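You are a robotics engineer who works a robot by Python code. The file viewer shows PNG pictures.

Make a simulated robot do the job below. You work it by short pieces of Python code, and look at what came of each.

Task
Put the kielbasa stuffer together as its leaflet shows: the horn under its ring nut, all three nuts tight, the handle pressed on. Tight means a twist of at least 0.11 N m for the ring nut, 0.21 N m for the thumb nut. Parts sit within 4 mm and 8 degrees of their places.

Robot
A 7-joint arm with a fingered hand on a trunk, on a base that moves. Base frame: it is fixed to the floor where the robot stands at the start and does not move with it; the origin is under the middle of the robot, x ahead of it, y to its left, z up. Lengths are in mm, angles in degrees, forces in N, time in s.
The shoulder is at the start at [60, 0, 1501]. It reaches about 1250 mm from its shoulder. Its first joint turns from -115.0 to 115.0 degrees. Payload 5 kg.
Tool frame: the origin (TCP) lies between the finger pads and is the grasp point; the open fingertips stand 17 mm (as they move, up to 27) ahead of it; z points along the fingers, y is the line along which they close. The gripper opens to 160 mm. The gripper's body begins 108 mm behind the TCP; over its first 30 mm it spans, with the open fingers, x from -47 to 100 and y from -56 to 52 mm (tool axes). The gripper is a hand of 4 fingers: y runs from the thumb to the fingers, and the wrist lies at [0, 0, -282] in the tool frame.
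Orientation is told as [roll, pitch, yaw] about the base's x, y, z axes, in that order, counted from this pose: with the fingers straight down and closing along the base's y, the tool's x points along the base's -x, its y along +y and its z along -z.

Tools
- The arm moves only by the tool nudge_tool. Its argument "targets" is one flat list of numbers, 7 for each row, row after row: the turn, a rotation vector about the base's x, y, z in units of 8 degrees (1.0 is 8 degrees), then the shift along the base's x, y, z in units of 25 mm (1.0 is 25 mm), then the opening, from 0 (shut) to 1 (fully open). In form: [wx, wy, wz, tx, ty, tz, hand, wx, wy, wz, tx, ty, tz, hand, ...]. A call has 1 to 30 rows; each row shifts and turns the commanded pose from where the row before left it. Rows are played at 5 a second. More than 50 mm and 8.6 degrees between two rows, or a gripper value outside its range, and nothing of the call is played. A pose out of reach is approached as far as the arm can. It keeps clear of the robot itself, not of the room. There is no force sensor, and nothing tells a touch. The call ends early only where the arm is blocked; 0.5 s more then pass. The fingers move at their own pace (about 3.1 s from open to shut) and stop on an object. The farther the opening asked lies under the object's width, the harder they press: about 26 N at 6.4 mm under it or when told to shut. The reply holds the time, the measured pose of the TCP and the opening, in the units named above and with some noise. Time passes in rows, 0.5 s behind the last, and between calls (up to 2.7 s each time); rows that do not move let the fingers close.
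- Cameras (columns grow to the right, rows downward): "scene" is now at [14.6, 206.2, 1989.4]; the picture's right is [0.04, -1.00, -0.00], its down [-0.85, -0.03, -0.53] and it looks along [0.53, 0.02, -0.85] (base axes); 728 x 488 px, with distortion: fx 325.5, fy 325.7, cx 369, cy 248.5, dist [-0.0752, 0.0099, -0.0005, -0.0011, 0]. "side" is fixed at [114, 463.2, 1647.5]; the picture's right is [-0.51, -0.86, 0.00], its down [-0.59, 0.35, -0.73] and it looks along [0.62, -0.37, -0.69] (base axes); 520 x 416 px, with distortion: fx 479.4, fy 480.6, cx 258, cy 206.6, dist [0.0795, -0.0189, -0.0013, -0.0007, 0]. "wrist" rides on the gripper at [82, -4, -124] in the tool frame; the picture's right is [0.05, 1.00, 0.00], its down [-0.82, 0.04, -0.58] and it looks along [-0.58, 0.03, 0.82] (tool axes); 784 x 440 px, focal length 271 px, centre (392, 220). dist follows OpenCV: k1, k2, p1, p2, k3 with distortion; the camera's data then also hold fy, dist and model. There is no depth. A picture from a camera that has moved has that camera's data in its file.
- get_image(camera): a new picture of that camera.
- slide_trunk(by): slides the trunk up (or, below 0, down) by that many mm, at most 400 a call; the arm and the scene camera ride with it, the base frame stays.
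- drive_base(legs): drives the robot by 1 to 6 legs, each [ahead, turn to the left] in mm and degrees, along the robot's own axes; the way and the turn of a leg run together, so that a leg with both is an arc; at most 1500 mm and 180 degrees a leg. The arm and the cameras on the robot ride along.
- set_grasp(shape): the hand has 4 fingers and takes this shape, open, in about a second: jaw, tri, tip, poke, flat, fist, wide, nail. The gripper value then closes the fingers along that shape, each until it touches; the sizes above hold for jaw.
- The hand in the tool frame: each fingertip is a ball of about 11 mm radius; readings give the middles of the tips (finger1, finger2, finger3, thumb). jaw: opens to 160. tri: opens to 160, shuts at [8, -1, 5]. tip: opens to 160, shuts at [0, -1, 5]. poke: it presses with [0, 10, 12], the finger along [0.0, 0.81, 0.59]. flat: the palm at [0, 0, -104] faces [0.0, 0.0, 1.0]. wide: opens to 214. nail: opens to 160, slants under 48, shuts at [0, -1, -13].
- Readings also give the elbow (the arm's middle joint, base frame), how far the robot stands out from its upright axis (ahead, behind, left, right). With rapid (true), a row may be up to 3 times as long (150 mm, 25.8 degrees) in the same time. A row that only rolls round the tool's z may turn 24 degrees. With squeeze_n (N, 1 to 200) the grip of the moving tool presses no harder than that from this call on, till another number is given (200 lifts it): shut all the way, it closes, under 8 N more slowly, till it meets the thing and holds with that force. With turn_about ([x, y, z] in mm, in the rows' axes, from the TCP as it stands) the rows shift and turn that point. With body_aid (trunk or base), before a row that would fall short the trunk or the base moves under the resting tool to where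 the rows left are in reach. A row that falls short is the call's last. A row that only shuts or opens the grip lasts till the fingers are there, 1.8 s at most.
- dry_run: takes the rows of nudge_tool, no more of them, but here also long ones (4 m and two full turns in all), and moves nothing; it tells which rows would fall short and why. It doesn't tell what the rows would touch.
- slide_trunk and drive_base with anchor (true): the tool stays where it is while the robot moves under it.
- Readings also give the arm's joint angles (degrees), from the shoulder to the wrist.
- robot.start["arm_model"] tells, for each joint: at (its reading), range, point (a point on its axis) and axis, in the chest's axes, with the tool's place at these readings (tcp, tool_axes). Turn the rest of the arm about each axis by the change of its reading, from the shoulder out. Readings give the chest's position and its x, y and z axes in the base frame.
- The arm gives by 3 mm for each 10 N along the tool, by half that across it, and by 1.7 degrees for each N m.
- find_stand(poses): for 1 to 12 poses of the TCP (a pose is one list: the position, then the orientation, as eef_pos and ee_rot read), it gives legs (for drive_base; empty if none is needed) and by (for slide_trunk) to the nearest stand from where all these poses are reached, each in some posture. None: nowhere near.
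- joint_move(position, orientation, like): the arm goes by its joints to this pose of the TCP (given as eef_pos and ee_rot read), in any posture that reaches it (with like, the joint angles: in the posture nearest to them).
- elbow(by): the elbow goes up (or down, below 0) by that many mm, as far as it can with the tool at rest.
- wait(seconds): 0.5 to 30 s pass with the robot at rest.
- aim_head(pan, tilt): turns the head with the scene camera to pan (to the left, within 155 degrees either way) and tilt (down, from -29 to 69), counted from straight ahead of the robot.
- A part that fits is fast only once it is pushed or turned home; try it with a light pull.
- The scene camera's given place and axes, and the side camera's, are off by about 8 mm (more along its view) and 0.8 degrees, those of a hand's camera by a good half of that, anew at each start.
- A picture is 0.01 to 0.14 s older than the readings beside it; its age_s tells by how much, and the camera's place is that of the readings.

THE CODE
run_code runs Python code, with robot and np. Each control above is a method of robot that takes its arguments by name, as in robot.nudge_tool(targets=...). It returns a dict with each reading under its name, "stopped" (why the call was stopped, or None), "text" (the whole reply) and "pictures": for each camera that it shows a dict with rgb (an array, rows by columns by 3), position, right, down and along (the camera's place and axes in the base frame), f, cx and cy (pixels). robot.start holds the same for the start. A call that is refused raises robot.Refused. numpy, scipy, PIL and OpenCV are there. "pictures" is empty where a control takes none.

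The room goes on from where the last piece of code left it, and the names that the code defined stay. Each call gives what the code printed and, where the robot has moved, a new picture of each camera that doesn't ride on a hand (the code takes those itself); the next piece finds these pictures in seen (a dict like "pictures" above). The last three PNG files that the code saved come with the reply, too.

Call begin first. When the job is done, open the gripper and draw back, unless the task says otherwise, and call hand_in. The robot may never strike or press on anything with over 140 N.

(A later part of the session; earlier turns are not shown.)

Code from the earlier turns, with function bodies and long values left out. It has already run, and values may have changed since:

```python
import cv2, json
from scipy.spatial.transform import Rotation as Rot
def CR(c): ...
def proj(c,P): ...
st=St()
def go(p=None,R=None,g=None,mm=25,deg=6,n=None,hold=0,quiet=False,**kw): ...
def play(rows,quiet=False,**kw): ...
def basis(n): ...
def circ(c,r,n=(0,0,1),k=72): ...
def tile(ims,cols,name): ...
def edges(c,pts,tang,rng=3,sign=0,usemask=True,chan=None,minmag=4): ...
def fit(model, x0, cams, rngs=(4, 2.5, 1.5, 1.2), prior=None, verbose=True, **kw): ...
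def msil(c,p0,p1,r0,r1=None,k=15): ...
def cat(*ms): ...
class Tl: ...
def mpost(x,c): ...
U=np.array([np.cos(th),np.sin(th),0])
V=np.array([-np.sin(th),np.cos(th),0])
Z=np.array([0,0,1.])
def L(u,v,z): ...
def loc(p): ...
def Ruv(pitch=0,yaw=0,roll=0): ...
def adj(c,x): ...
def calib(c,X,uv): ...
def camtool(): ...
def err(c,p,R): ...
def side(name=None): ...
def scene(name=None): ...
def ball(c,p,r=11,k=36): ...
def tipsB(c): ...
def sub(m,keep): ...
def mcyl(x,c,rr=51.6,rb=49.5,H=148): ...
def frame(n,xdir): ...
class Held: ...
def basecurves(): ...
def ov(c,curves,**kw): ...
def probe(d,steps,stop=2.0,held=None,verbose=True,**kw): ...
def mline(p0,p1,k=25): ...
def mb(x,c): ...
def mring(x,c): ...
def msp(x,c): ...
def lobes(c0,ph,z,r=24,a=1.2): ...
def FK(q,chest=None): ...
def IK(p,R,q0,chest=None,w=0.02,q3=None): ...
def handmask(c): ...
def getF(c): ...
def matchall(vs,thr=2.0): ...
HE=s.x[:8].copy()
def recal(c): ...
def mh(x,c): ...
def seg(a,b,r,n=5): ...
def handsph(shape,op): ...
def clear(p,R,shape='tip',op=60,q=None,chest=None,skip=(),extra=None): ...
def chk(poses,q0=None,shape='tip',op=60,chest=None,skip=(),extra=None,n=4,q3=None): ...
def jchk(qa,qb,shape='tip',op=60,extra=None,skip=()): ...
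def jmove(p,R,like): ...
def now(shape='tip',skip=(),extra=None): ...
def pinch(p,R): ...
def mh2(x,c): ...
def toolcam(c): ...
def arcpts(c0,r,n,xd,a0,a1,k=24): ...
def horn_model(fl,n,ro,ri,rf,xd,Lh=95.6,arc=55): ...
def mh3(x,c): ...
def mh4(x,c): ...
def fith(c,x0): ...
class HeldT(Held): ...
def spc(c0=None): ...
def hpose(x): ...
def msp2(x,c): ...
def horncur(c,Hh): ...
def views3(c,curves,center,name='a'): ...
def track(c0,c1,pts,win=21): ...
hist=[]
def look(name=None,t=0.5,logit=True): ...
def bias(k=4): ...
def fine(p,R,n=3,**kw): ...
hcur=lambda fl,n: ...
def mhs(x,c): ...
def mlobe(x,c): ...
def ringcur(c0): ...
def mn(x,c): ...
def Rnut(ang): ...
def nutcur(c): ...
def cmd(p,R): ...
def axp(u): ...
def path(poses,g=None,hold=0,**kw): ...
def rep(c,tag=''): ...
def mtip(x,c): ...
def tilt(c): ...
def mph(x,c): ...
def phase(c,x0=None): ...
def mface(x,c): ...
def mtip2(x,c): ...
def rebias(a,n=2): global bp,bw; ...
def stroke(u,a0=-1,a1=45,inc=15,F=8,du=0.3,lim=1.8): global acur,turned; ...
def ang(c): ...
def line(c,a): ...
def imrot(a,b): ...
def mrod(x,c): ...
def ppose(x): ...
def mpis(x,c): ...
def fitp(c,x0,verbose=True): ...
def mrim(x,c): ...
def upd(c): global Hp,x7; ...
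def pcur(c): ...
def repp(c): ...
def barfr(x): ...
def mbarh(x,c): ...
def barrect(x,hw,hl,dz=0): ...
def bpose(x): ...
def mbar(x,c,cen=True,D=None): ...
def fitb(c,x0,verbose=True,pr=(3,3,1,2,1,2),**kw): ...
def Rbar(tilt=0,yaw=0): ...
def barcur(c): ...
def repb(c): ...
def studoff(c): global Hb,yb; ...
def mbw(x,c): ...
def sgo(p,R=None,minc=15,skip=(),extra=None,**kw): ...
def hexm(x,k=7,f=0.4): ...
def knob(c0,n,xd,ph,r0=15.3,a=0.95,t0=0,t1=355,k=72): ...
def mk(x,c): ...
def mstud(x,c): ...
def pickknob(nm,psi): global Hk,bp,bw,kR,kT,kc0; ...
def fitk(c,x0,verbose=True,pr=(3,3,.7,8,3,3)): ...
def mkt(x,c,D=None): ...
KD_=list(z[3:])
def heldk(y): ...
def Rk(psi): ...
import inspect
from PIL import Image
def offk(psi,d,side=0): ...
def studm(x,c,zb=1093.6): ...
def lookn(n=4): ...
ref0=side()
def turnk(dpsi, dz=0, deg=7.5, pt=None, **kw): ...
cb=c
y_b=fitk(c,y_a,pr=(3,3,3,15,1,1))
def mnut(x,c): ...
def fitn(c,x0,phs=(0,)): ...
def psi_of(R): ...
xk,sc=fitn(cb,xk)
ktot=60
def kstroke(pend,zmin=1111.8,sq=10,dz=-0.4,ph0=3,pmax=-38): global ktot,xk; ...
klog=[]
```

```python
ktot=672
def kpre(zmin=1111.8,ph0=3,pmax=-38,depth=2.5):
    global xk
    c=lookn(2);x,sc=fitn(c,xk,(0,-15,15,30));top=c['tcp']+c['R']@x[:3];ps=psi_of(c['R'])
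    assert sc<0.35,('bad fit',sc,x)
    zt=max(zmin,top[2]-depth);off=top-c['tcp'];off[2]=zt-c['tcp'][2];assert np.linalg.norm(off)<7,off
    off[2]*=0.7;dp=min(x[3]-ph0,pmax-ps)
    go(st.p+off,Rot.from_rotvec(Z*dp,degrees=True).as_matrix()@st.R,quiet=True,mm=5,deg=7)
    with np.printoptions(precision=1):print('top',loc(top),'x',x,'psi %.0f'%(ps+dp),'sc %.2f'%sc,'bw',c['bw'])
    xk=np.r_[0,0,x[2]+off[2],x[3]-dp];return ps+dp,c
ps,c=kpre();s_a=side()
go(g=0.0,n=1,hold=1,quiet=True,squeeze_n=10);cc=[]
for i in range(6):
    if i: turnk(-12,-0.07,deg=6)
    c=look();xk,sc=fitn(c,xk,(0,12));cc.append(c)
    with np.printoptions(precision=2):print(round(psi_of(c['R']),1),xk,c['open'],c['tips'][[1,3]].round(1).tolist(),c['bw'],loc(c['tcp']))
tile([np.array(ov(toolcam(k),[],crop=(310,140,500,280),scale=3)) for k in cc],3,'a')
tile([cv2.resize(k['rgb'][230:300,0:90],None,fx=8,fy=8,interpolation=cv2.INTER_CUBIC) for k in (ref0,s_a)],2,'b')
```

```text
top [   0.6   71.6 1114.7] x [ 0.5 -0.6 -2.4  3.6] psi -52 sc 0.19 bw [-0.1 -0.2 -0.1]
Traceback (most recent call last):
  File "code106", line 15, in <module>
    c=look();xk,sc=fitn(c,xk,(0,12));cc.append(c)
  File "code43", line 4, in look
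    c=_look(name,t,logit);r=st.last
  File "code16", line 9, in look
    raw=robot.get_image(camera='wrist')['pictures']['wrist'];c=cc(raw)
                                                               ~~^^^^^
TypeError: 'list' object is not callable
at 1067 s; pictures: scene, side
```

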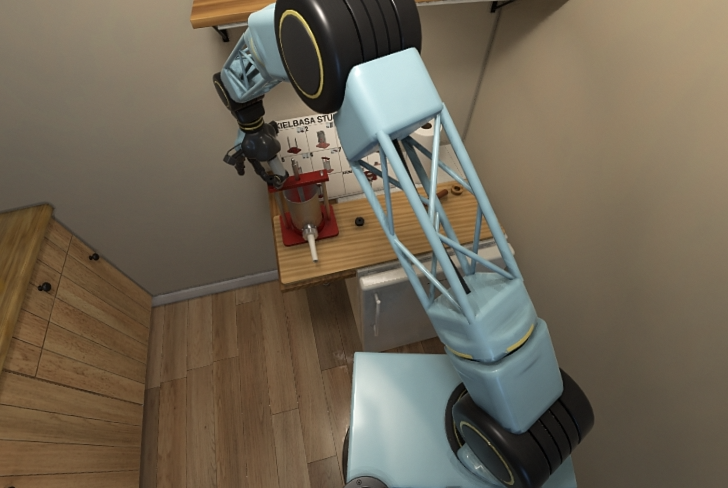

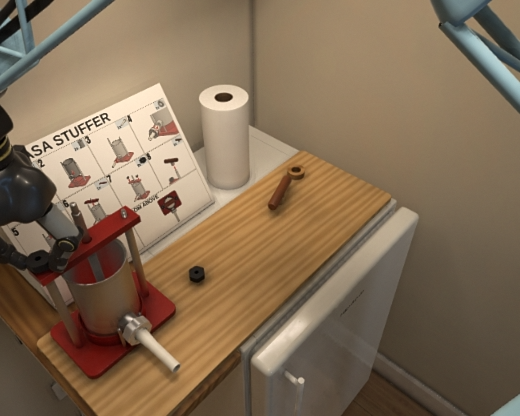

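```python
import linecache,re
def cc(c):
    Rr=CR(c).T;Rn=Rr@Rot.from_rotvec(HE[:3],degrees=True).as_matrix()
    d=dict(c);d.update(position=c['position']+Rr@HE[3:6],right=Rn[:,0],down=Rn[:,1],along=Rn[:,2],f=271+HE[6],cx=391.5,cy=219.5);d['raw']=c
    return d
print(HE);cq=[]
for i in range(6):
    if i: turnk(-12,-0.07,deg=6)
    c=look();xk,sc=fitn(c,xk,(0,12));cq.append(c)
    with np.printoptions(precision=2):print(round(psi_of(c['R']),1),xk,c['open'],c['tips'][[1,3]].round(1).tolist(),c['bw'],loc(c['tcp']))
tile([np.array(ov(toolcam(k),[],crop=(310,140,500,280),scale=3)) for k in cq],3,'a')
tile([cv2.resize(k['rgb'][230:300,0:90],None,fx=8,fy=8,interpolation=cv2.INTER_CUBIC) for k in (ref0,s_a)],2,'b')
```

```text
[ 0.3 -0.4  0.1 -7.1 -1.7  2.1  0.5  0. ]
-52.2 [-1.03  0.04 -2.48  3.39] 27.8 [[-0.3, 24.2, 6.8], [-0.3, -27.2, 3.6]] [ 0.04 -0.1  -0.18] [   1.17   72.91 1112.47]
-63.8 [-0.68  0.01 -2.77  8.04] 26.7 [[-0.3, 24.2, 6.8], [0.2, -25.1, 4.5]] [ 0.33 -0.18  0.28] [   1.85   72.63 1112.11]
-76.0 [-0.25 -0.04 -2.4  11.76] 27.2 [[0.3, 22.9, 5.5], [-0.1, -25.5, 2.3]] [0.21 0.17 0.08] [   1.2    71.51 1111.92]
-87.7 [-0.26  0.37 -2.88 12.07] 27.8 [[0.3, 22.9, 5.5], [-0.1, -25.5, 2.3]] [0.25 0.11 0.33] [   0.68   72.42 1111.12]
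-99.6 [-0.24 -0.07 -3.03 12.79] 28.9 [[0.3, 22.9, 5.5], [-0.1, -25.5, 2.3]] [0.19 0.09 0.43] [   0.88   71.71 1110.54]
-111.6 [-0.83 -0.18 -2.66 12.94] 27.2 [[0.3, 22.9, 5.5], [-0.1, -25.5, 2.3]] [ 0.25 -0.07  0.45] [   1.34   72.3  1112.74]
at 1075 s; pictures: scene, side, a.png, b.png
```

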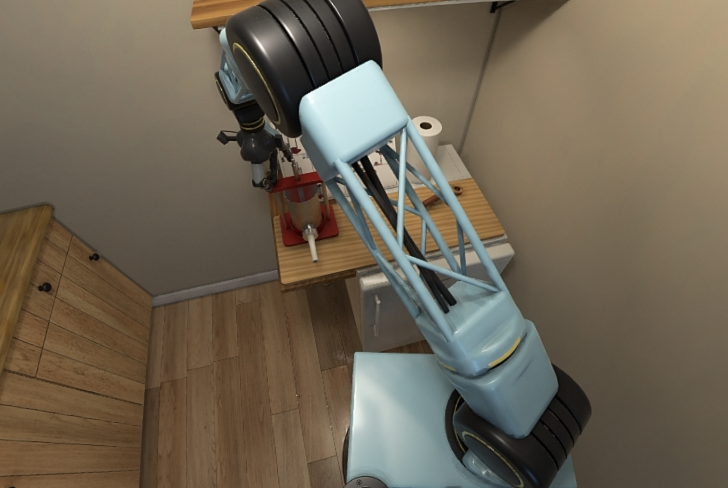

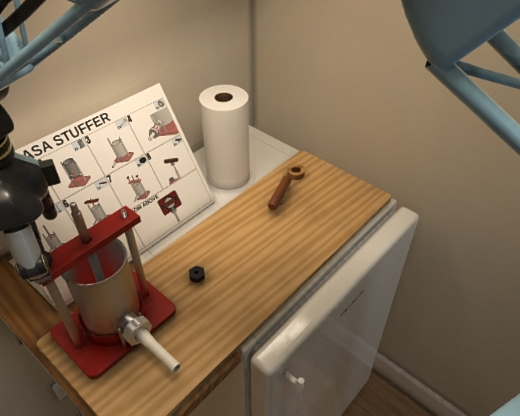

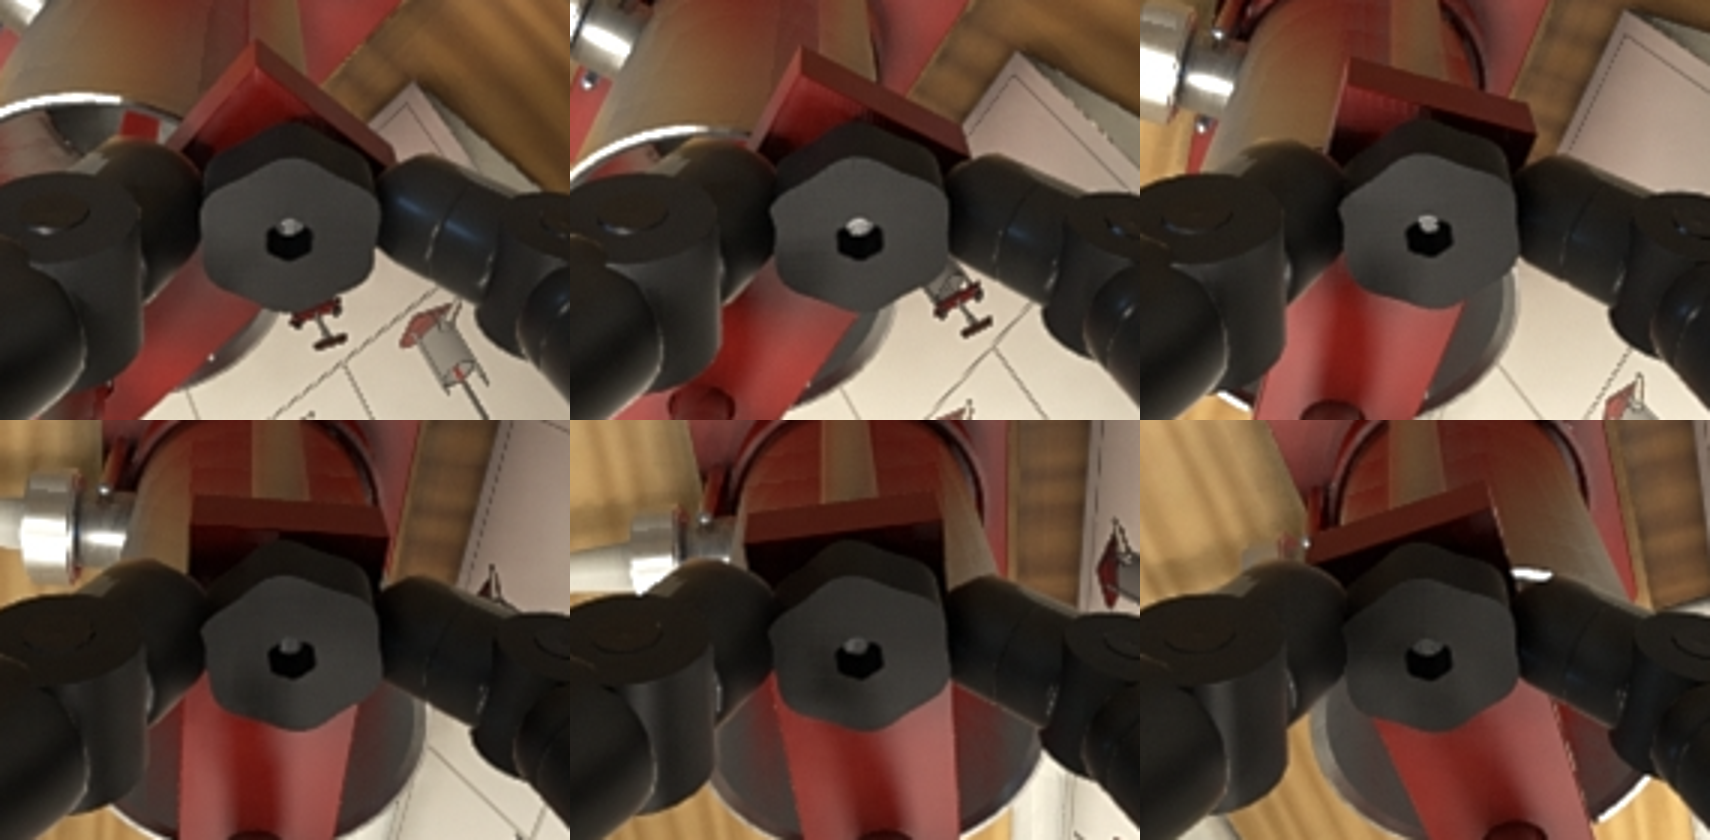

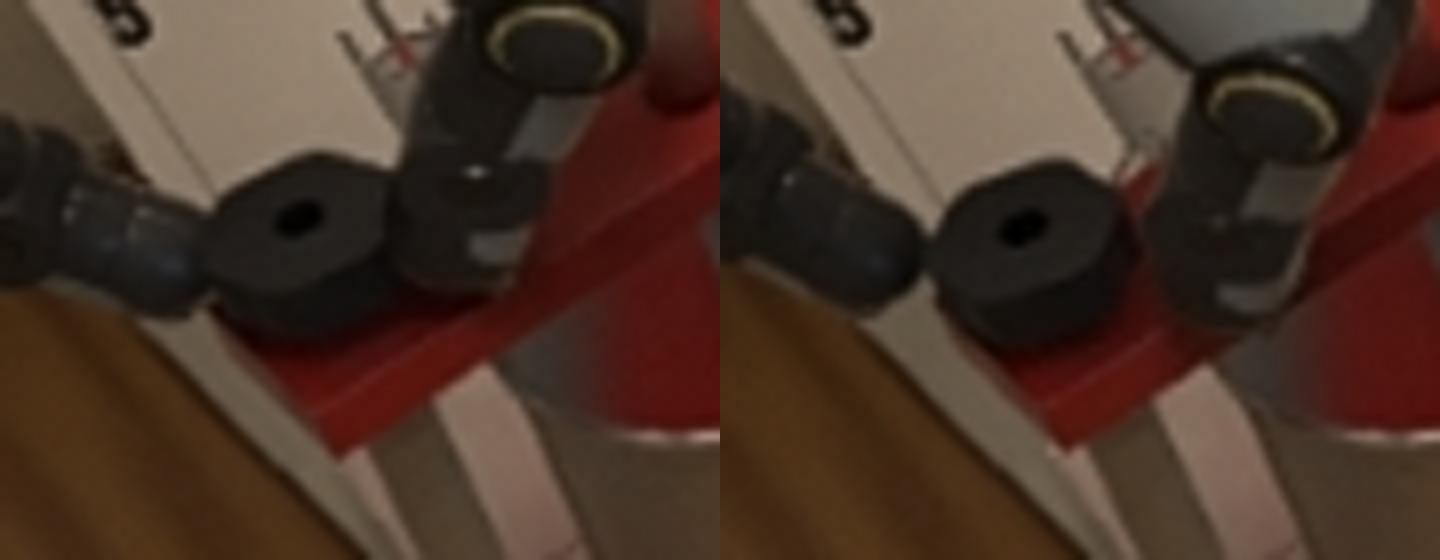

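```python
ktot=722
go(g=0.265,n=1,hold=1,quiet=True);turnk(68,0,deg=8.4);xk[3]=5
def kstroke(pend,zmin=1111.8,sq=10,dz=-0.2,ph0=0,pmax=-38,ksh=(0,0)):
    global xk,ktot
    c=lookn(2);x,sc=fitn(c,xk,(0,-15,15,30));top=c['tcp']+c['R']@x[:3];ps=psi_of(c['R'])
    assert sc<0.35,('bad fit',sc,x)
    zt=max(zmin,top[2]-2.5);off=top-c['tcp']+c['R']@np.r_[ksh,0];off[2]=zt-c['tcp'][2];assert np.linalg.norm(off)<7,off
    off[2]*=0.6
    if ps+x[3]-ph0<pend+40 and ps+x[3]-ph0+60<pmax+12: x[3]+=60
    dp=min(x[3]-ph0,pmax-ps)
    go(st.p+off,Rot.from_rotvec(Z*dp,degrees=True).as_matrix()@st.R,quiet=True,mm=5,deg=7)
    go(g=0.0,n=1,hold=1,quiet=True,squeeze_n=sq)
    a=max(pend-(ps+dp),-70);turnk(a/2,dz/2,deg=7);c1=look();x1,_=fitn(c1,np.r_[0,0,x[2]+off[2],x[3]-dp+3],(0,12,24));l1=(x1[3]-(x[3]-dp)+15)%60-15
    if l1<20:
        turnk(a/2,dz/2,deg=7);c2=look();x2,sc2=fitn(c2,x1,(0,12,24));l2=(x2[3]-x1[3]+15)%60-15
    else: c2,x2,sc2,l2=c1,x1,_,0;a=a/2
    go(g=0.265,n=1,hold=1,quiet=True)
    adv=-a-l1-l2;ktot+=adv;klog.append((c,c2,x,x2))
    with np.printoptions(precision=1):print('top',loc(top),'x',x,'psi %.0f'%(ps+dp),'| end',x2,'sc %.2f %.2f'%(sc,sc2),'op',c2['open'],'lag %.0f %.0f adv %.0f tot %.0f'%(l1,l2,adv,ktot),'tilt',c['bw'][:2])
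    pe=ps+dp+a;back=x2[3]-ph0;back+=60*np.floor((pmax+8-(pe+back))/60);back=min(back,pmax-pe)
    turnk(back,0,deg=8.4);xk=np.r_[x2[:3],(x2[3]-back+25)%60-25]
    return l1,l2
klog=[]
for i in range(9):
    l1,l2=kstroke(-114,sq=12)
    if l1>=20 or l2>16: break
tile([np.array(ov(toolcam(k[0]),[mnut(k[2],0)[0]],crop=(330,150,480,270),scale=3)) for k in klog],3,'a');print(st.last['joint angles'],st.last['elbow'])
```

```text
top [   1.8   72.3 1114.5] x [-1.2  1.  -2.2  5.3] psi -39 | end [ 1.2 -1.8 -2.6 25.1] sc 0.18 0.18 op 29.6 lag 25 0 adv 10 tot 732 tilt [ 0. -0.]
[-36.6, 45.4, 4.9, 79.5, -4.5, 55.0, -15.8] [366.9, 233.4, 1621.8]
at 1087 s; pictures: scene, side, a.png
```

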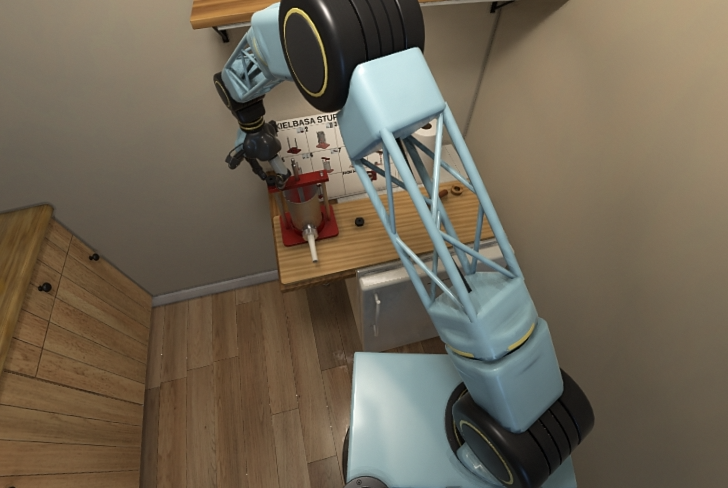

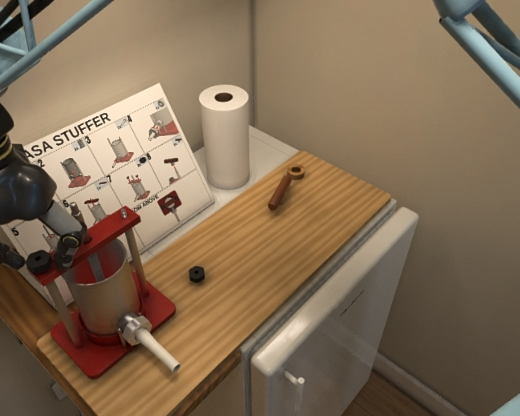

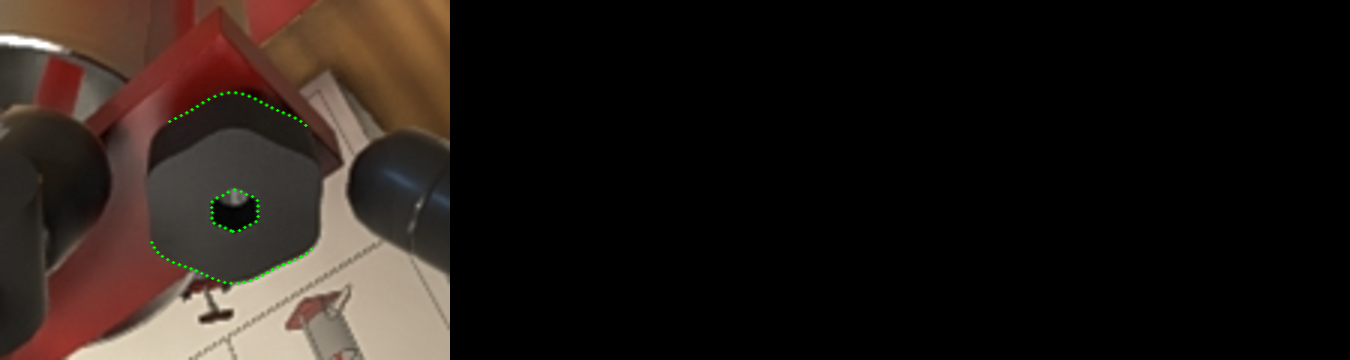

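```python
def roll(dpsi,deg=12,**kw):
    n=max(1,int(np.ceil(abs(dpsi)/deg)));w=-st.R[:,2]*dpsi/n/8
    return play([list(w)+[0,0,0,st.g]]*n,True,**kw)
print(st.R[:,2],psi_of(st.R))
def rep():
    global xk
    c=look();xk,sc=fitn(c,xk,(0,15,30,45));o=c['R']@xk[:3]
    with np.printoptions(precision=2):print(round(psi_of(c['R']),1),xk,'off uv',np.array([o@U,o@V]),st.last['joint angles'],round(sc,2))
rep()
for d in(-20,-20,-20,20,20,20,-20,-20,40):
    roll(d,20);rep()
```

```text
[ 0. -0. -1.] -48.654199834324324
-48.6 [ 0.96 -0.17 -1.73  0.17] off uv [-0.77  0.61] [-36.6, 45.4, 4.8, 79.5, -4.4, 55.0, -15.7] 0.2
-68.5 [ 0.56 -0.99 -2.23 20.2 ] off uv [-1.13  0.16] [-40.2, 45.4, -1.0, 79.3, 0.6, 55.2, 0.9] 0.15
-88.6 [ -0.53  -1.04  -2.08 -19.93] off uv [-1.03 -0.55] [-43.0, 45.6, -5.5, 79.2, 4.6, 55.5, 18.3] 0.14
-108.4 [-0.08 -0.95 -1.49 -0.54] off uv [-0.92  0.23] [-45.7, 45.8, -10.0, 79.2, 8.4, 55.9, 35.5] 0.12
-88.7 [  0.04  -0.47  -2.13 -19.55] off uv [-0.47  0.04] [-42.9, 45.5, -5.3, 79.3, 4.2, 55.5, 18.7] 0.15
-68.7 [ 0.44 -0.96 -1.77 20.06] off uv [-1.06  0.07] [-39.9, 45.4, -0.5, 79.2, 0.0, 55.4, 1.5] 0.16
-48.8 [ 0.28 -1.45 -3.27  0.03] off uv [-1.29 -0.73] [-37.0, 45.6, 4.3, 79.2, -4.2, 55.2, -15.6] 0.2
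-68.4 [-0.11 -1.31 -2.89 19.59] off uv [-1.19 -0.56] [-39.8, 45.6, -0.1, 79.1, -0.3, 55.4, 1.5] 0.16
-88.4 [ -0.25  -1.96  -3.53 -20.16] off uv [-1.95 -0.28] [-42.5, 45.8, -4.6, 78.9, 3.7, 55.6, 18.8] 0.16
-48.4 [ 1.28 -1.35 -2.68 -0.02] off uv [-1.87  0.08] [-37.2, 45.7, 3.9, 79.1, -3.9, 55.2, -16.1] 0.18
at 1099 s; pictures: scene, side
```

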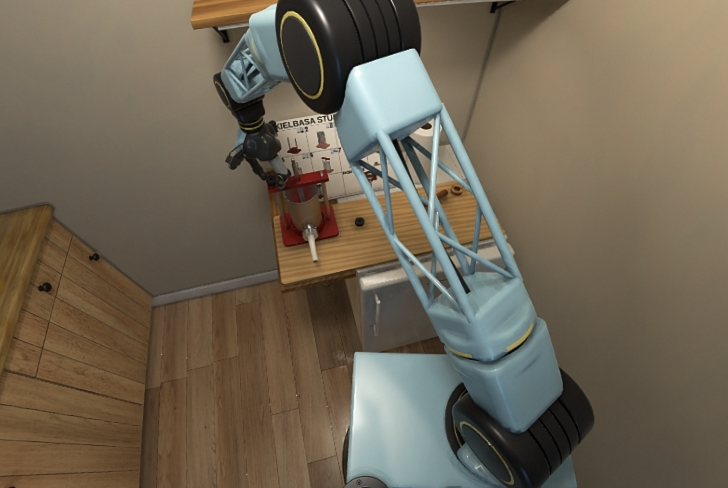

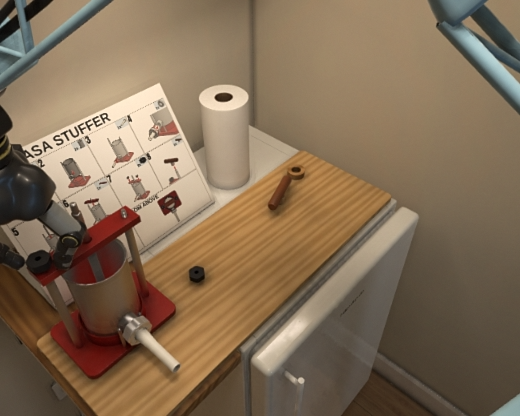

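```python
src=inspect.getsource(kstroke).replace('deg=7);c1','deg=4.5);c1').replace('turnk(a/2,dz/2,deg=7);c2','turnk(a/2,dz/2,deg=4.5);c2').replace('off[2]*=0.6','off*=0.7').replace('go(g=0.0,n=1,hold=1','go(g=0.0,n=1,hold=3')
exec(src);ksrc=src
klog=[];bad=0
for i in range(8):
    l1,l2=kstroke(-114,sq=15)
    bad=bad+1 if (l1>=20 or l2>16) else 0
    if bad>=2: break
tile([np.array(ov(toolcam(k[0]),[],crop=(345,160,465,260),scale=3)) for k in klog],4,'a');print(st.last['joint angles'],st.last['elbow'])
```

```text
top [   1.3   72.5 1113.7] x [ 1.4 -1.3 -2.7  0.2] psi -48 | end [-0.7  0.  -2.5 20.3] sc 0.19 0.13 op 27.0 lag 19 1 adv 45 tot 777 tilt [-0.  -0.2]
top [   1.    72.  1114.4] x [-0.4  0.1 -1.9  4.5] psi -38 | end [ -1.3  -1.9   0.6 -15.4] sc 0.15 0.50 op 6.3 lag 12 28 adv 30 tot 807 tilt [-0.2  0.3]
Traceback (most recent call last):
  File "code111", line 5, in <module>
    l1,l2=kstroke(-114,sq=15)
          ~~~~~~~^^^^^^^^^^^^
AssertionError: ('bad fit', np.float64(0.49193212674219455), array([ 0.5, -4.3, -2.4, -8.7]))
at 1126 s; pictures: scene, side
```

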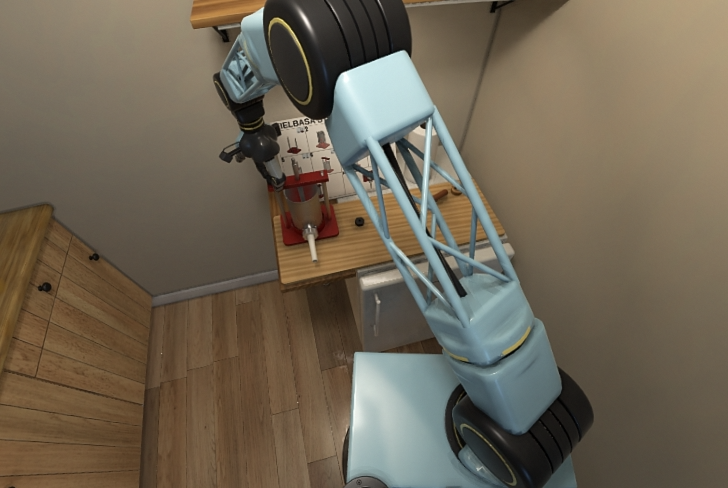

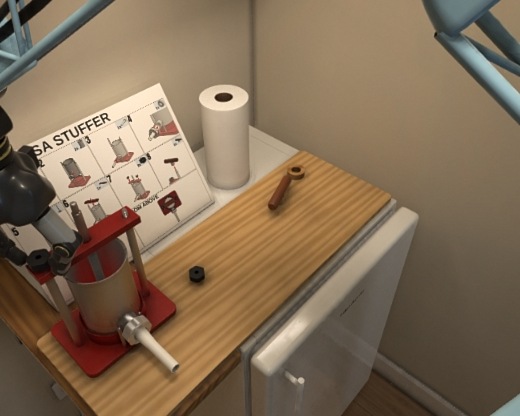

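```python
c=look();print(loc(c['tcp']),c['bp'],c['bw'],c['open'],psi_of(c['R']),c['tips'])
ims=[h for h in hist[-7:]]
for h in ims: print(loc(h['tcp']),round(psi_of(h['R'])),h['bp'],h['bw'],h['open'],h['tips'][[1,3]].tolist())
tile([cv2.resize(k['rgb'][110:310,280:520],None,fx=2.5,fy=2.5,interpolation=cv2.INTER_CUBIC) for k in (ims[2],ims[3],ims[4],ims[6])],2,'a')
s_b=side();tile([cv2.resize(k['rgb'][190:400,0:220],None,fx=3.5,fy=3.5,interpolation=cv2.INTER_CUBIC) for k in (s_a,s_b)],2,'b')
print(track(s_a,s_b,np.array([[92.,376],[174,310],[178,368],[125,214],[42,286]]),11))
```

```text
[   1.8   71.1 1112.2] [1.4 0.  6.1] [-0.2 -0.1 -0.2] 43.2 -63.40821344453434 [[ 29.2 123.2 -14. ]
 [  0.1  32.1   5.7]
 [-29.4 124.7 -14.5]
 [  0.7 -34.    4.2]]
[   0.7   72.3 1112.5] -38 [0.3 0.8 5.8] [-0.2  0.3 -0.2] 42.8 [[-0.4, 32.2, 6.5], [1.7, -34.7, 3.9]]
[   0.5   72.  1112.7] -38 [0.1 0.4 6. ] [-0.2  0.3 -0.2] 41.6 [[-0.4, 32.2, 6.5], [0.6, -35.1, 5.1]]
[  -0.5   82.  1113.5] -72 [-4.   9.7  7.4] [0.9 0.1 0.9] 21.8 [[0.3, 14.7, 4.7], [-0.3, -20.6, 2.6]]
[   3.1   81.  1114.5] -107 [-0.3  9.8  8.5] [ 0.6 -0.2  0.7] 6.3 [[0.1, 3.6, 3.4], [0.3, -14.3, 1.2]]
[   1.8   71.2 1112.2] -63 [1.3 0.  6.1] [-0.2 -0.1 -0.1] 43.2 [[0.1, 32.1, 5.7], [0.7, -34.0, 4.2]]
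[   1.8   71.1 1112.2] -63 [1.4 0.  6.1] [-0.2 -0.1 -0.2] 43.2 [[0.1, 32.1, 5.7], [0.7, -34.0, 4.2]]
[   1.8   71.1 1112.2] -63 [1.4 0.  6.1] [-0.2 -0.1 -0.2] 43.2 [[0.1, 32.1, 5.7], [0.7, -34.0, 4.2]]
[[-0.1 -1.3]
 [ 0.6 -0.3]
 [-1.  -0. ]
 [ 1.  -0.5]
 [-1.  -1.7]]
at 1126 s; pictures: scene, side, a.png, b.png
```

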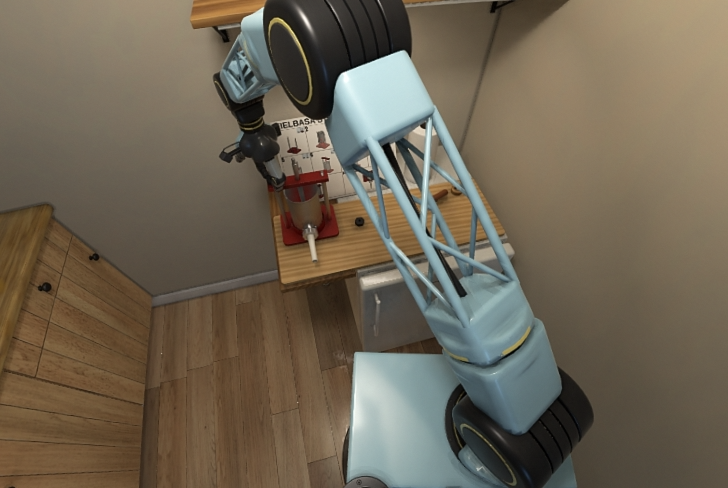

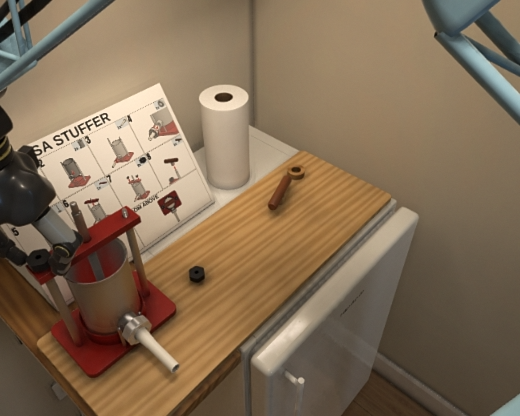

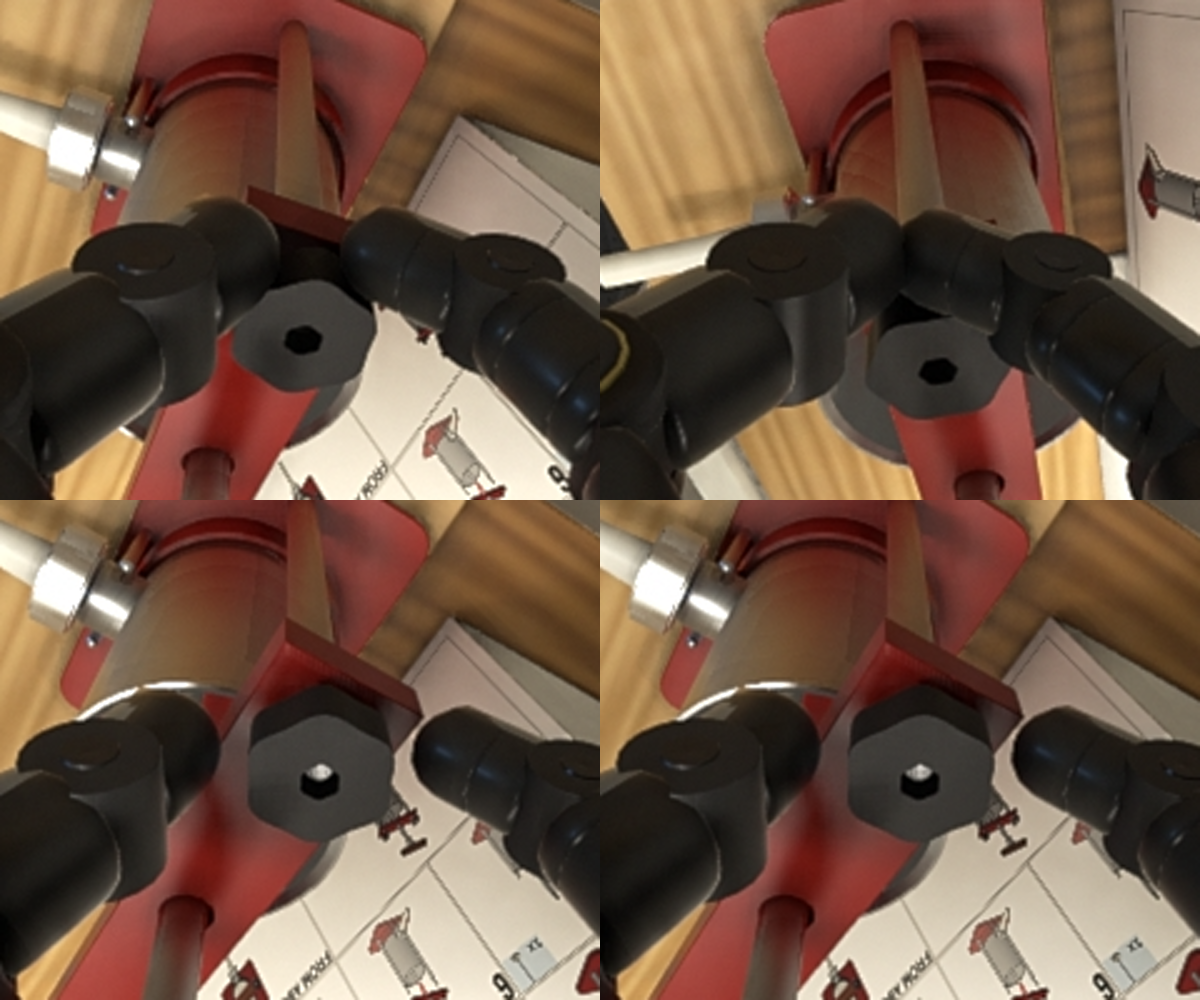

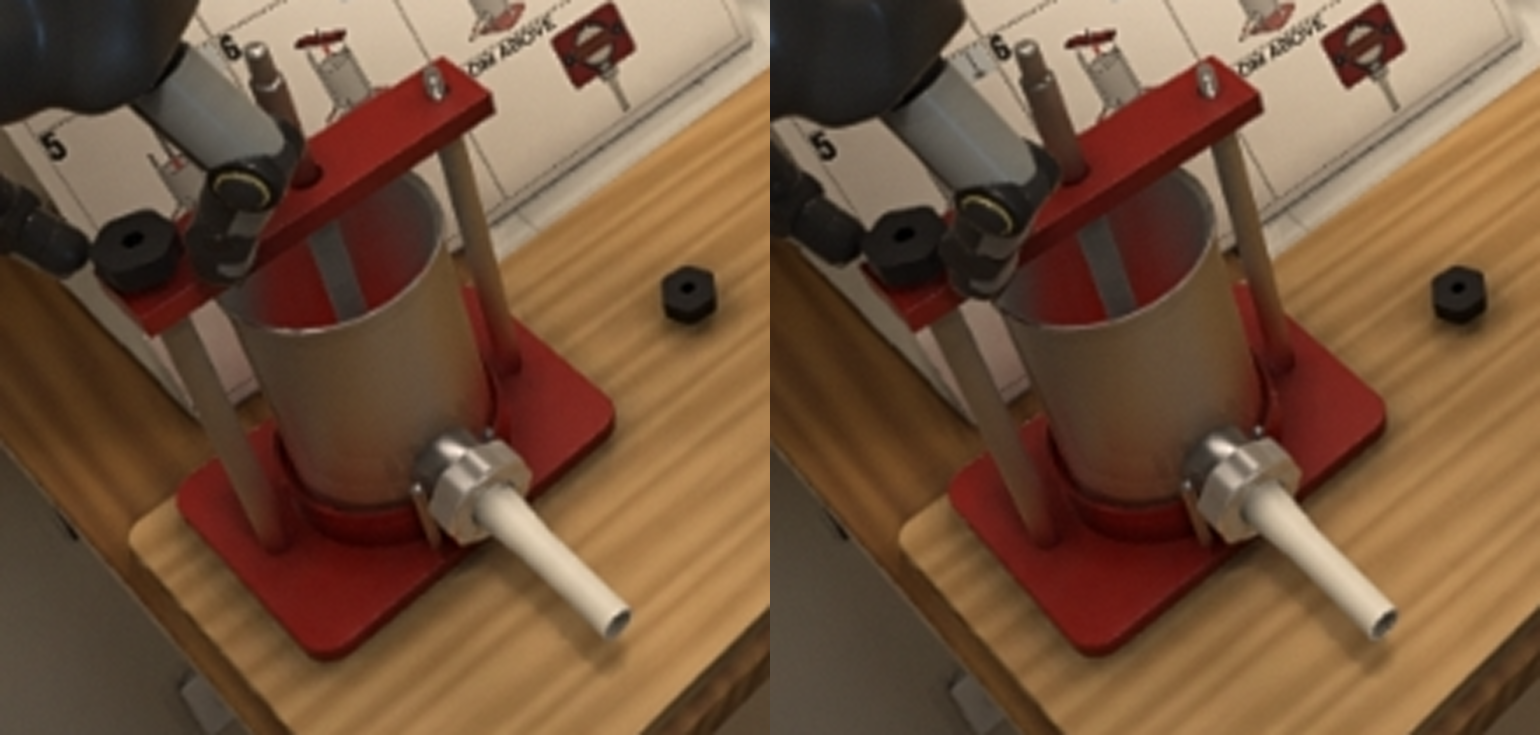

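```python
def kfit(c,x0=None):
    best=None
    for dx in([0,0],[0,-2.5],[0,2.5],[-2.5,0],[2.5,0]):
        x,sc=fitn(c,np.r_[np.array(dx)+(xk[:2] if x0 is None else x0[:2]),(xk[2] if x0 is None else x0[2]),0],(0,20,40))
        if best is None or sc<best[1]: best=(x,sc)
        if sc<0.22: break
    return best
xk=np.array([0,-1,-2.,0]);c=lookn(3);xk,sc=kfit(c);print(xk,sc,loc(c['tcp']+c['R']@xk[:3]))
def studdepth(c,x):
    tc=toolcam(c)
    m=lambda y,c_: arc_(y)
    def arc_(y):
        t=np.radians(np.linspace(-55,55,14));c0=np.array([x[0],x[1]+y[1],x[2]+y[0]])
        return c0+3.1*np.c_[-np.cos(t),np.sin(t),0*t],np.c_[np.sin(t),np.cos(t),0*t]
    g=cv2.cvtColor(c['rgb'],cv2.COLOR_RGB2GRAY).astype(np.float32)
    ds=np.arange(-4,11,0.05);P=np.array([[x[0]-3.1,x[1],x[2]+d] for d in ds]);uv=proj(tc,P).astype(np.float32)
    v=np.mean([cv2.remap(g,(uv[:,0]+k)[None],uv[:,1][None],cv2.INTER_CUBIC)[0] for k in(-0.7,0,0.7)],0)
    gr=np.gradient(np.convolve(v,np.ones(9)/9,'same'));gr[:8]=0;gr[-8:]=0
    return ds[np.argmax(gr)]
print('stud depth now',studdepth(c,xk),'earlier',studdepth(cq[1],fitn(cq[1],np.array([-.7,0,-2.7,8]))[0]))
# nut height over the bar: draw it
tc=toolcam(c);Image.fromarray(np.array(ov(tc,[mnut(xk,0)[0]],crop=(330,140,480,270),scale=7))).save('a.png')
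```

```text
[-3.   0.9 -2.4  1. ] 0.1472964526880045 [   4.    68.9 1114.6]
stud depth now 5.249999999999968 earlier 6.049999999999965
at 1128 s; pictures: scene, side, a.png
```

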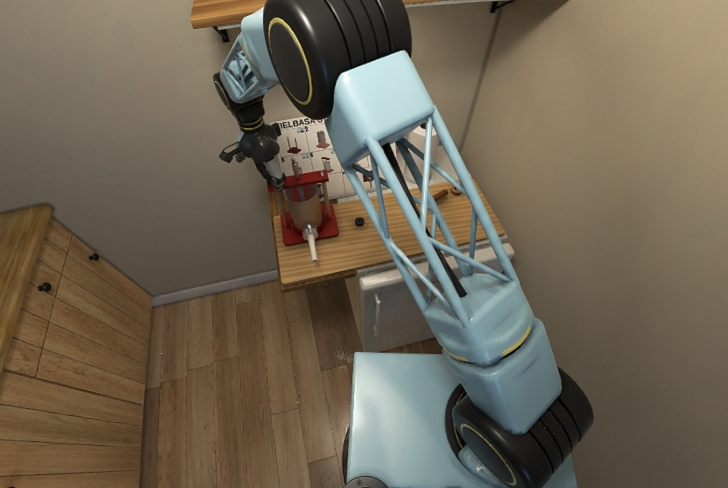

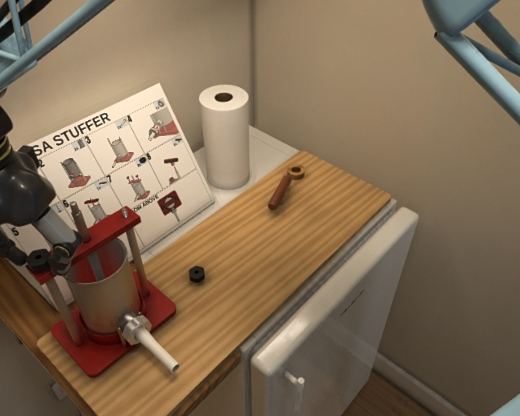

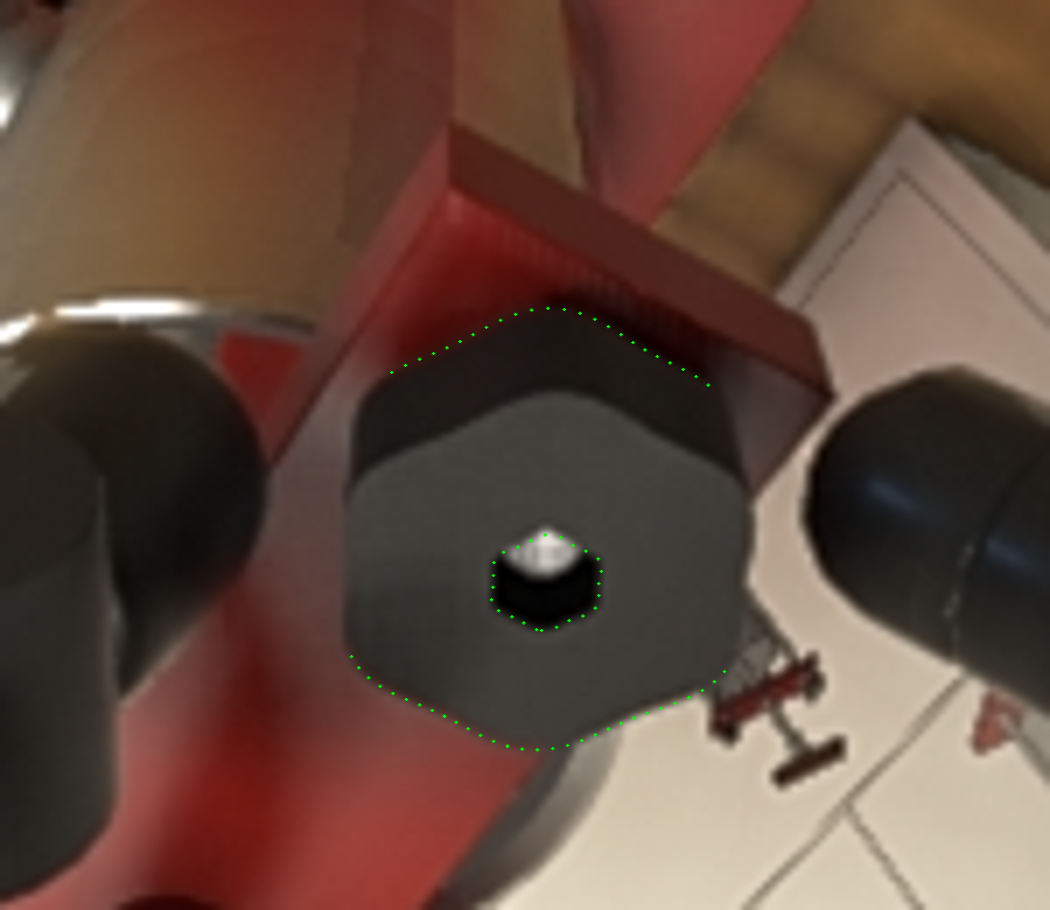

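```python
def centre(zt=None,ph0=0,n=2,prange=(-120,-38)):
    global xk
    for i in range(n):
        c=lookn(2);xk,sc=kfit(c);assert sc<0.33,(sc,xk)
        off=c['R']@xk[:3];off[2]=0 if zt is None else (zt-c['tcp'][2])*0.7;ps=psi_of(c['R']);dp=float(np.clip(ps+xk[3]-ph0,*prange)-ps)
        if i and np.linalg.norm(off[:2])<0.5 and abs(dp)<1.5: return c
        assert np.linalg.norm(off)<7
        go(st.p+off,Rot.from_rotvec(Z*dp,degrees=True).as_matrix()@st.R,quiet=True,mm=5,deg=7);xk=np.r_[0,0,xk[2]+off[2],xk[3]-dp]
    c=lookn(2);xk,sc=kfit(c);return c
c0=centre(1112.5,n=3);print(xk,loc(c0['tcp']),psi_of(c0['R']))
go(g=27.5/160,n=1,hold=2,quiet=True,squeeze_n=30);c=lookn(2);tq=[c];xk,sc=kfit(c);print(xk,c['open'],c['tips'][[1,3]].tolist(),'grip shift',imrot(c0,c)[:4])
for i in range(5):
    roll(-5,2.5);c=lookn(2);xk,sc=kfit(c);tq.append(c)
    with np.printoptions(precision=2):print(round(psi_of(c['R']),2),xk,c['open'],c['bp'],c['bw'],round(sc,2))
    if np.hypot(*xk[:2])>3: break
go(g=0.25,n=1,hold=1,quiet=True);c2=lookn(2);x2,sc=kfit(c2);print('open',x2,c2['bp'],c2['bw']);print(imrot(c,c2))
```

```text
[-0.  -0.2 -2.3 -0. ] [   3.5   70.1 1112.1] -62.327523399610975
[ 0.9 -0.2 -2.4  3.3] 28.5 [[0.5, 23.7, 6.0], [-0.2, -25.8, 3.7]] grip shift (np.float64(-0.26882281082916276), np.float64(-0.2637084185974807), np.float64(-0.1181532619929424), array([-0.7,  0.8, -0.9]))
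-66.94 [ 0.16  0.18 -2.4   6.71] 28.1 [0.68 0.07 5.82] [-0.06 -0.07  0.33] 0.15
-72.05 [-0.26 -0.06 -2.15  9.56] 28.3 [0.36 1.03 5.75] [-0.13 -0.02  0.22] 0.15
-77.02 [ 0.02 -0.13 -2.31 10.89] 28.4 [1.19 0.47 5.54] [0.37 0.1  0.25] 0.15
-82.07 [-0.39  0.14 -2.52 12.29] 28.5 [0.73 0.28 4.46] [ 0.29 -0.03  0.2 ] 0.16
-87.02 [-0.19  0.12 -2.62 12.63] 28.5 [0.67 0.55 4.46] [0.29 0.01 0.25] 0.14
open [-0.3 -0.1 -3.  12.3] [0.9 0.8 4.3] [0.3 0.  0.2]
(np.float64(0.07643783661350426), np.float64(0.13838048701163755), np.float64(-0.12097324777100543), array([ 1.5,  0. , -0.3]), 43, np.float64(0.04390311786203349))
at 1145 s; pictures: scene, side
```

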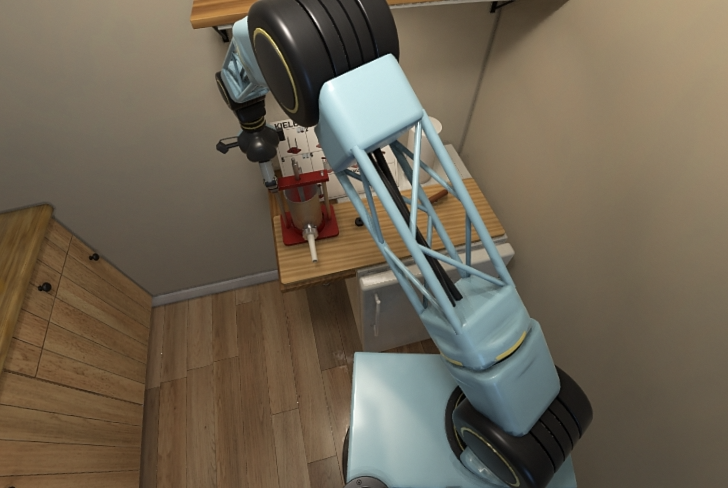

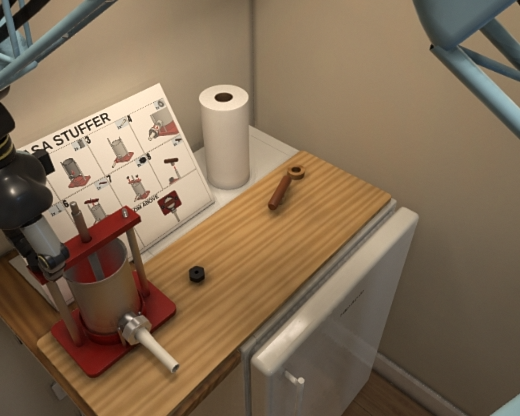

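```python
pk0,Rk0=st.p.copy(),st.R.copy();ktot+=13
go(st.p+Z*24,mm=8,quiet=True);bp,bw=bias(3)
poses=[(st.p+bp,st.R),(L(-110,100,1140),Ruv(0,-80)),(L(-120,100,1130),Ruv(0,-10)),(L(-90,105,1075),Ruv(38,-10))]
chk(poses,op=42,n=8,skip=('postL',))
for p,R in poses[1:]: sgo(*cmd(p,R),minc=10,skip=('postL',),mm=20)
c=lookn(3);cg=c
Image.fromarray(c['rgb']).resize((1568,880),Image.LANCZOS).save('w.png')
cv=[circ(L(4,69,z),r,Z,60) for z,r in((1114.5,16),(1101.4,16),(1093.6,8))]
tile([np.array(ov(c,k,center=L(4,69,1103),half=36,scale=10)) for k in ([],cv)],2,'a')
```

```text
[-110.  100. 1140.] [-47.  35.  -3.  95.   2.  50.  17.] e 0.0 [(12, 'shelf'), (27, 'bar'), (57, 'rod')]
[-120.  100. 1130.] [-36.  35.  14.  97. -11.  49. -43.] e 0.0 [(50, 'bar'), (65, 'rod'), (92, 'shelf')]
[ -90.  105. 1075.] [-86.  43. -39. 114. -40.   7.   3.] e 0.0 [(-37, 'sidecam'), (57, 'cyl'), (64, 'bar')]
[-109.    98.4 1141.1] [-47.2, 34.9, -2.9, 95.3, 2.1, 49.9, 17.1] elbow [-446.7  -71.3 1687.9] [(51, 'bar'), (63, 'rod'), (91, 'shelf')]
[-119.2  101.3 1131.8] [-36.1, 35.3, 13.2, 97.0, -10.1, 48.8, -43.2] elbow [-424.  -116.7 1684.4] [(98, 'bar'), (105, 'shelf'), (106, 'cyl')]
close [(-14, 'sidecam'), (59, 'cyl'), (65, 'bar')] [-80.3, 40.8, -31.7, 114.0, -59.4, 10.8, 19.9]
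Traceback (most recent call last):
  File "code115", line 5, in <module>
    for p,R in poses[1:]: sgo(*cmd(p,R),minc=10,skip=('postL',),mm=20)
                          ~~~^^^^^^^^^^^^^^^^^^^^^^^^^^^^^^^^^^^^^^^^^
  File "code88", line 9, in sgo
    return _sgo(p,R,minc=minc-3,skip=skip,extra=extra,**kw)
  File "code33", line 13, in sgo
    if cl[0][0]<minc: print('close',cl,st.last['joint angles']);raise Blocked('close')
                                                                ^^^^^^^^^^^^^^^^^^^^^^
Blocked: close
at 1154 s; pictures: scene, side
```

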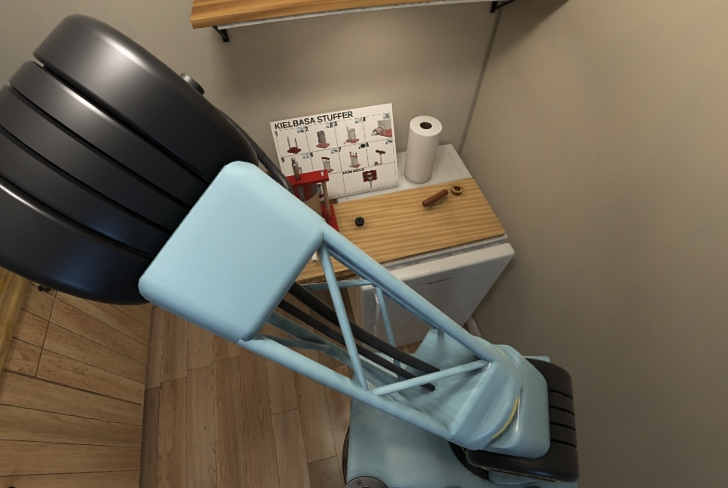

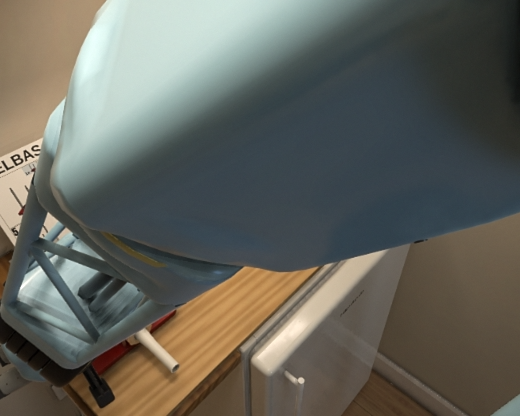

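```python
print(st.last['elbow'],np.linalg.norm(np.array(st.last['elbow'])-[114,463.2,1647.5]),loc(st.p))
c=lookn(3);cg=c
Image.fromarray(c['rgb']).resize((1568,880),Image.LANCZOS).save('w.png')
cv=[circ(L(4,69,z),r,Z,60) for z,r in((1114.5,16),(1101.4,16),(1093.6,8))]
tile([np.array(ov(c,k,center=L(4,69,1103),half=36,scale=10)) for k in ([],cv)],2,'a')
print(loc(c['position']))
go(*cmd(*poses[2]),mm=15,deg=5);print(st.last['elbow'],st.last['joint angles'])
```

```text
[142.7, 345.6, 1655.0] 121.2835520588014 [ -91.   104.6 1070.7]
[-228.4  118.4 1122.4]
t 1157.8 pos [543.4, 495.5, 1132.4] rot [0.1, 0.3, 6.8] open 39.9 err [0.4 1.3 6.7] [0.4 0.3 0.2] stop None q [-34.9, 35.4, 14.7, 97.0, -10.9, 49.1, -42.6]
[318.4, 194.5, 1684.5] [-34.9, 35.4, 14.7, 97.0, -10.9, 49.1, -42.6]
at 1158 s; pictures: scene, side, w.png, a.png
```

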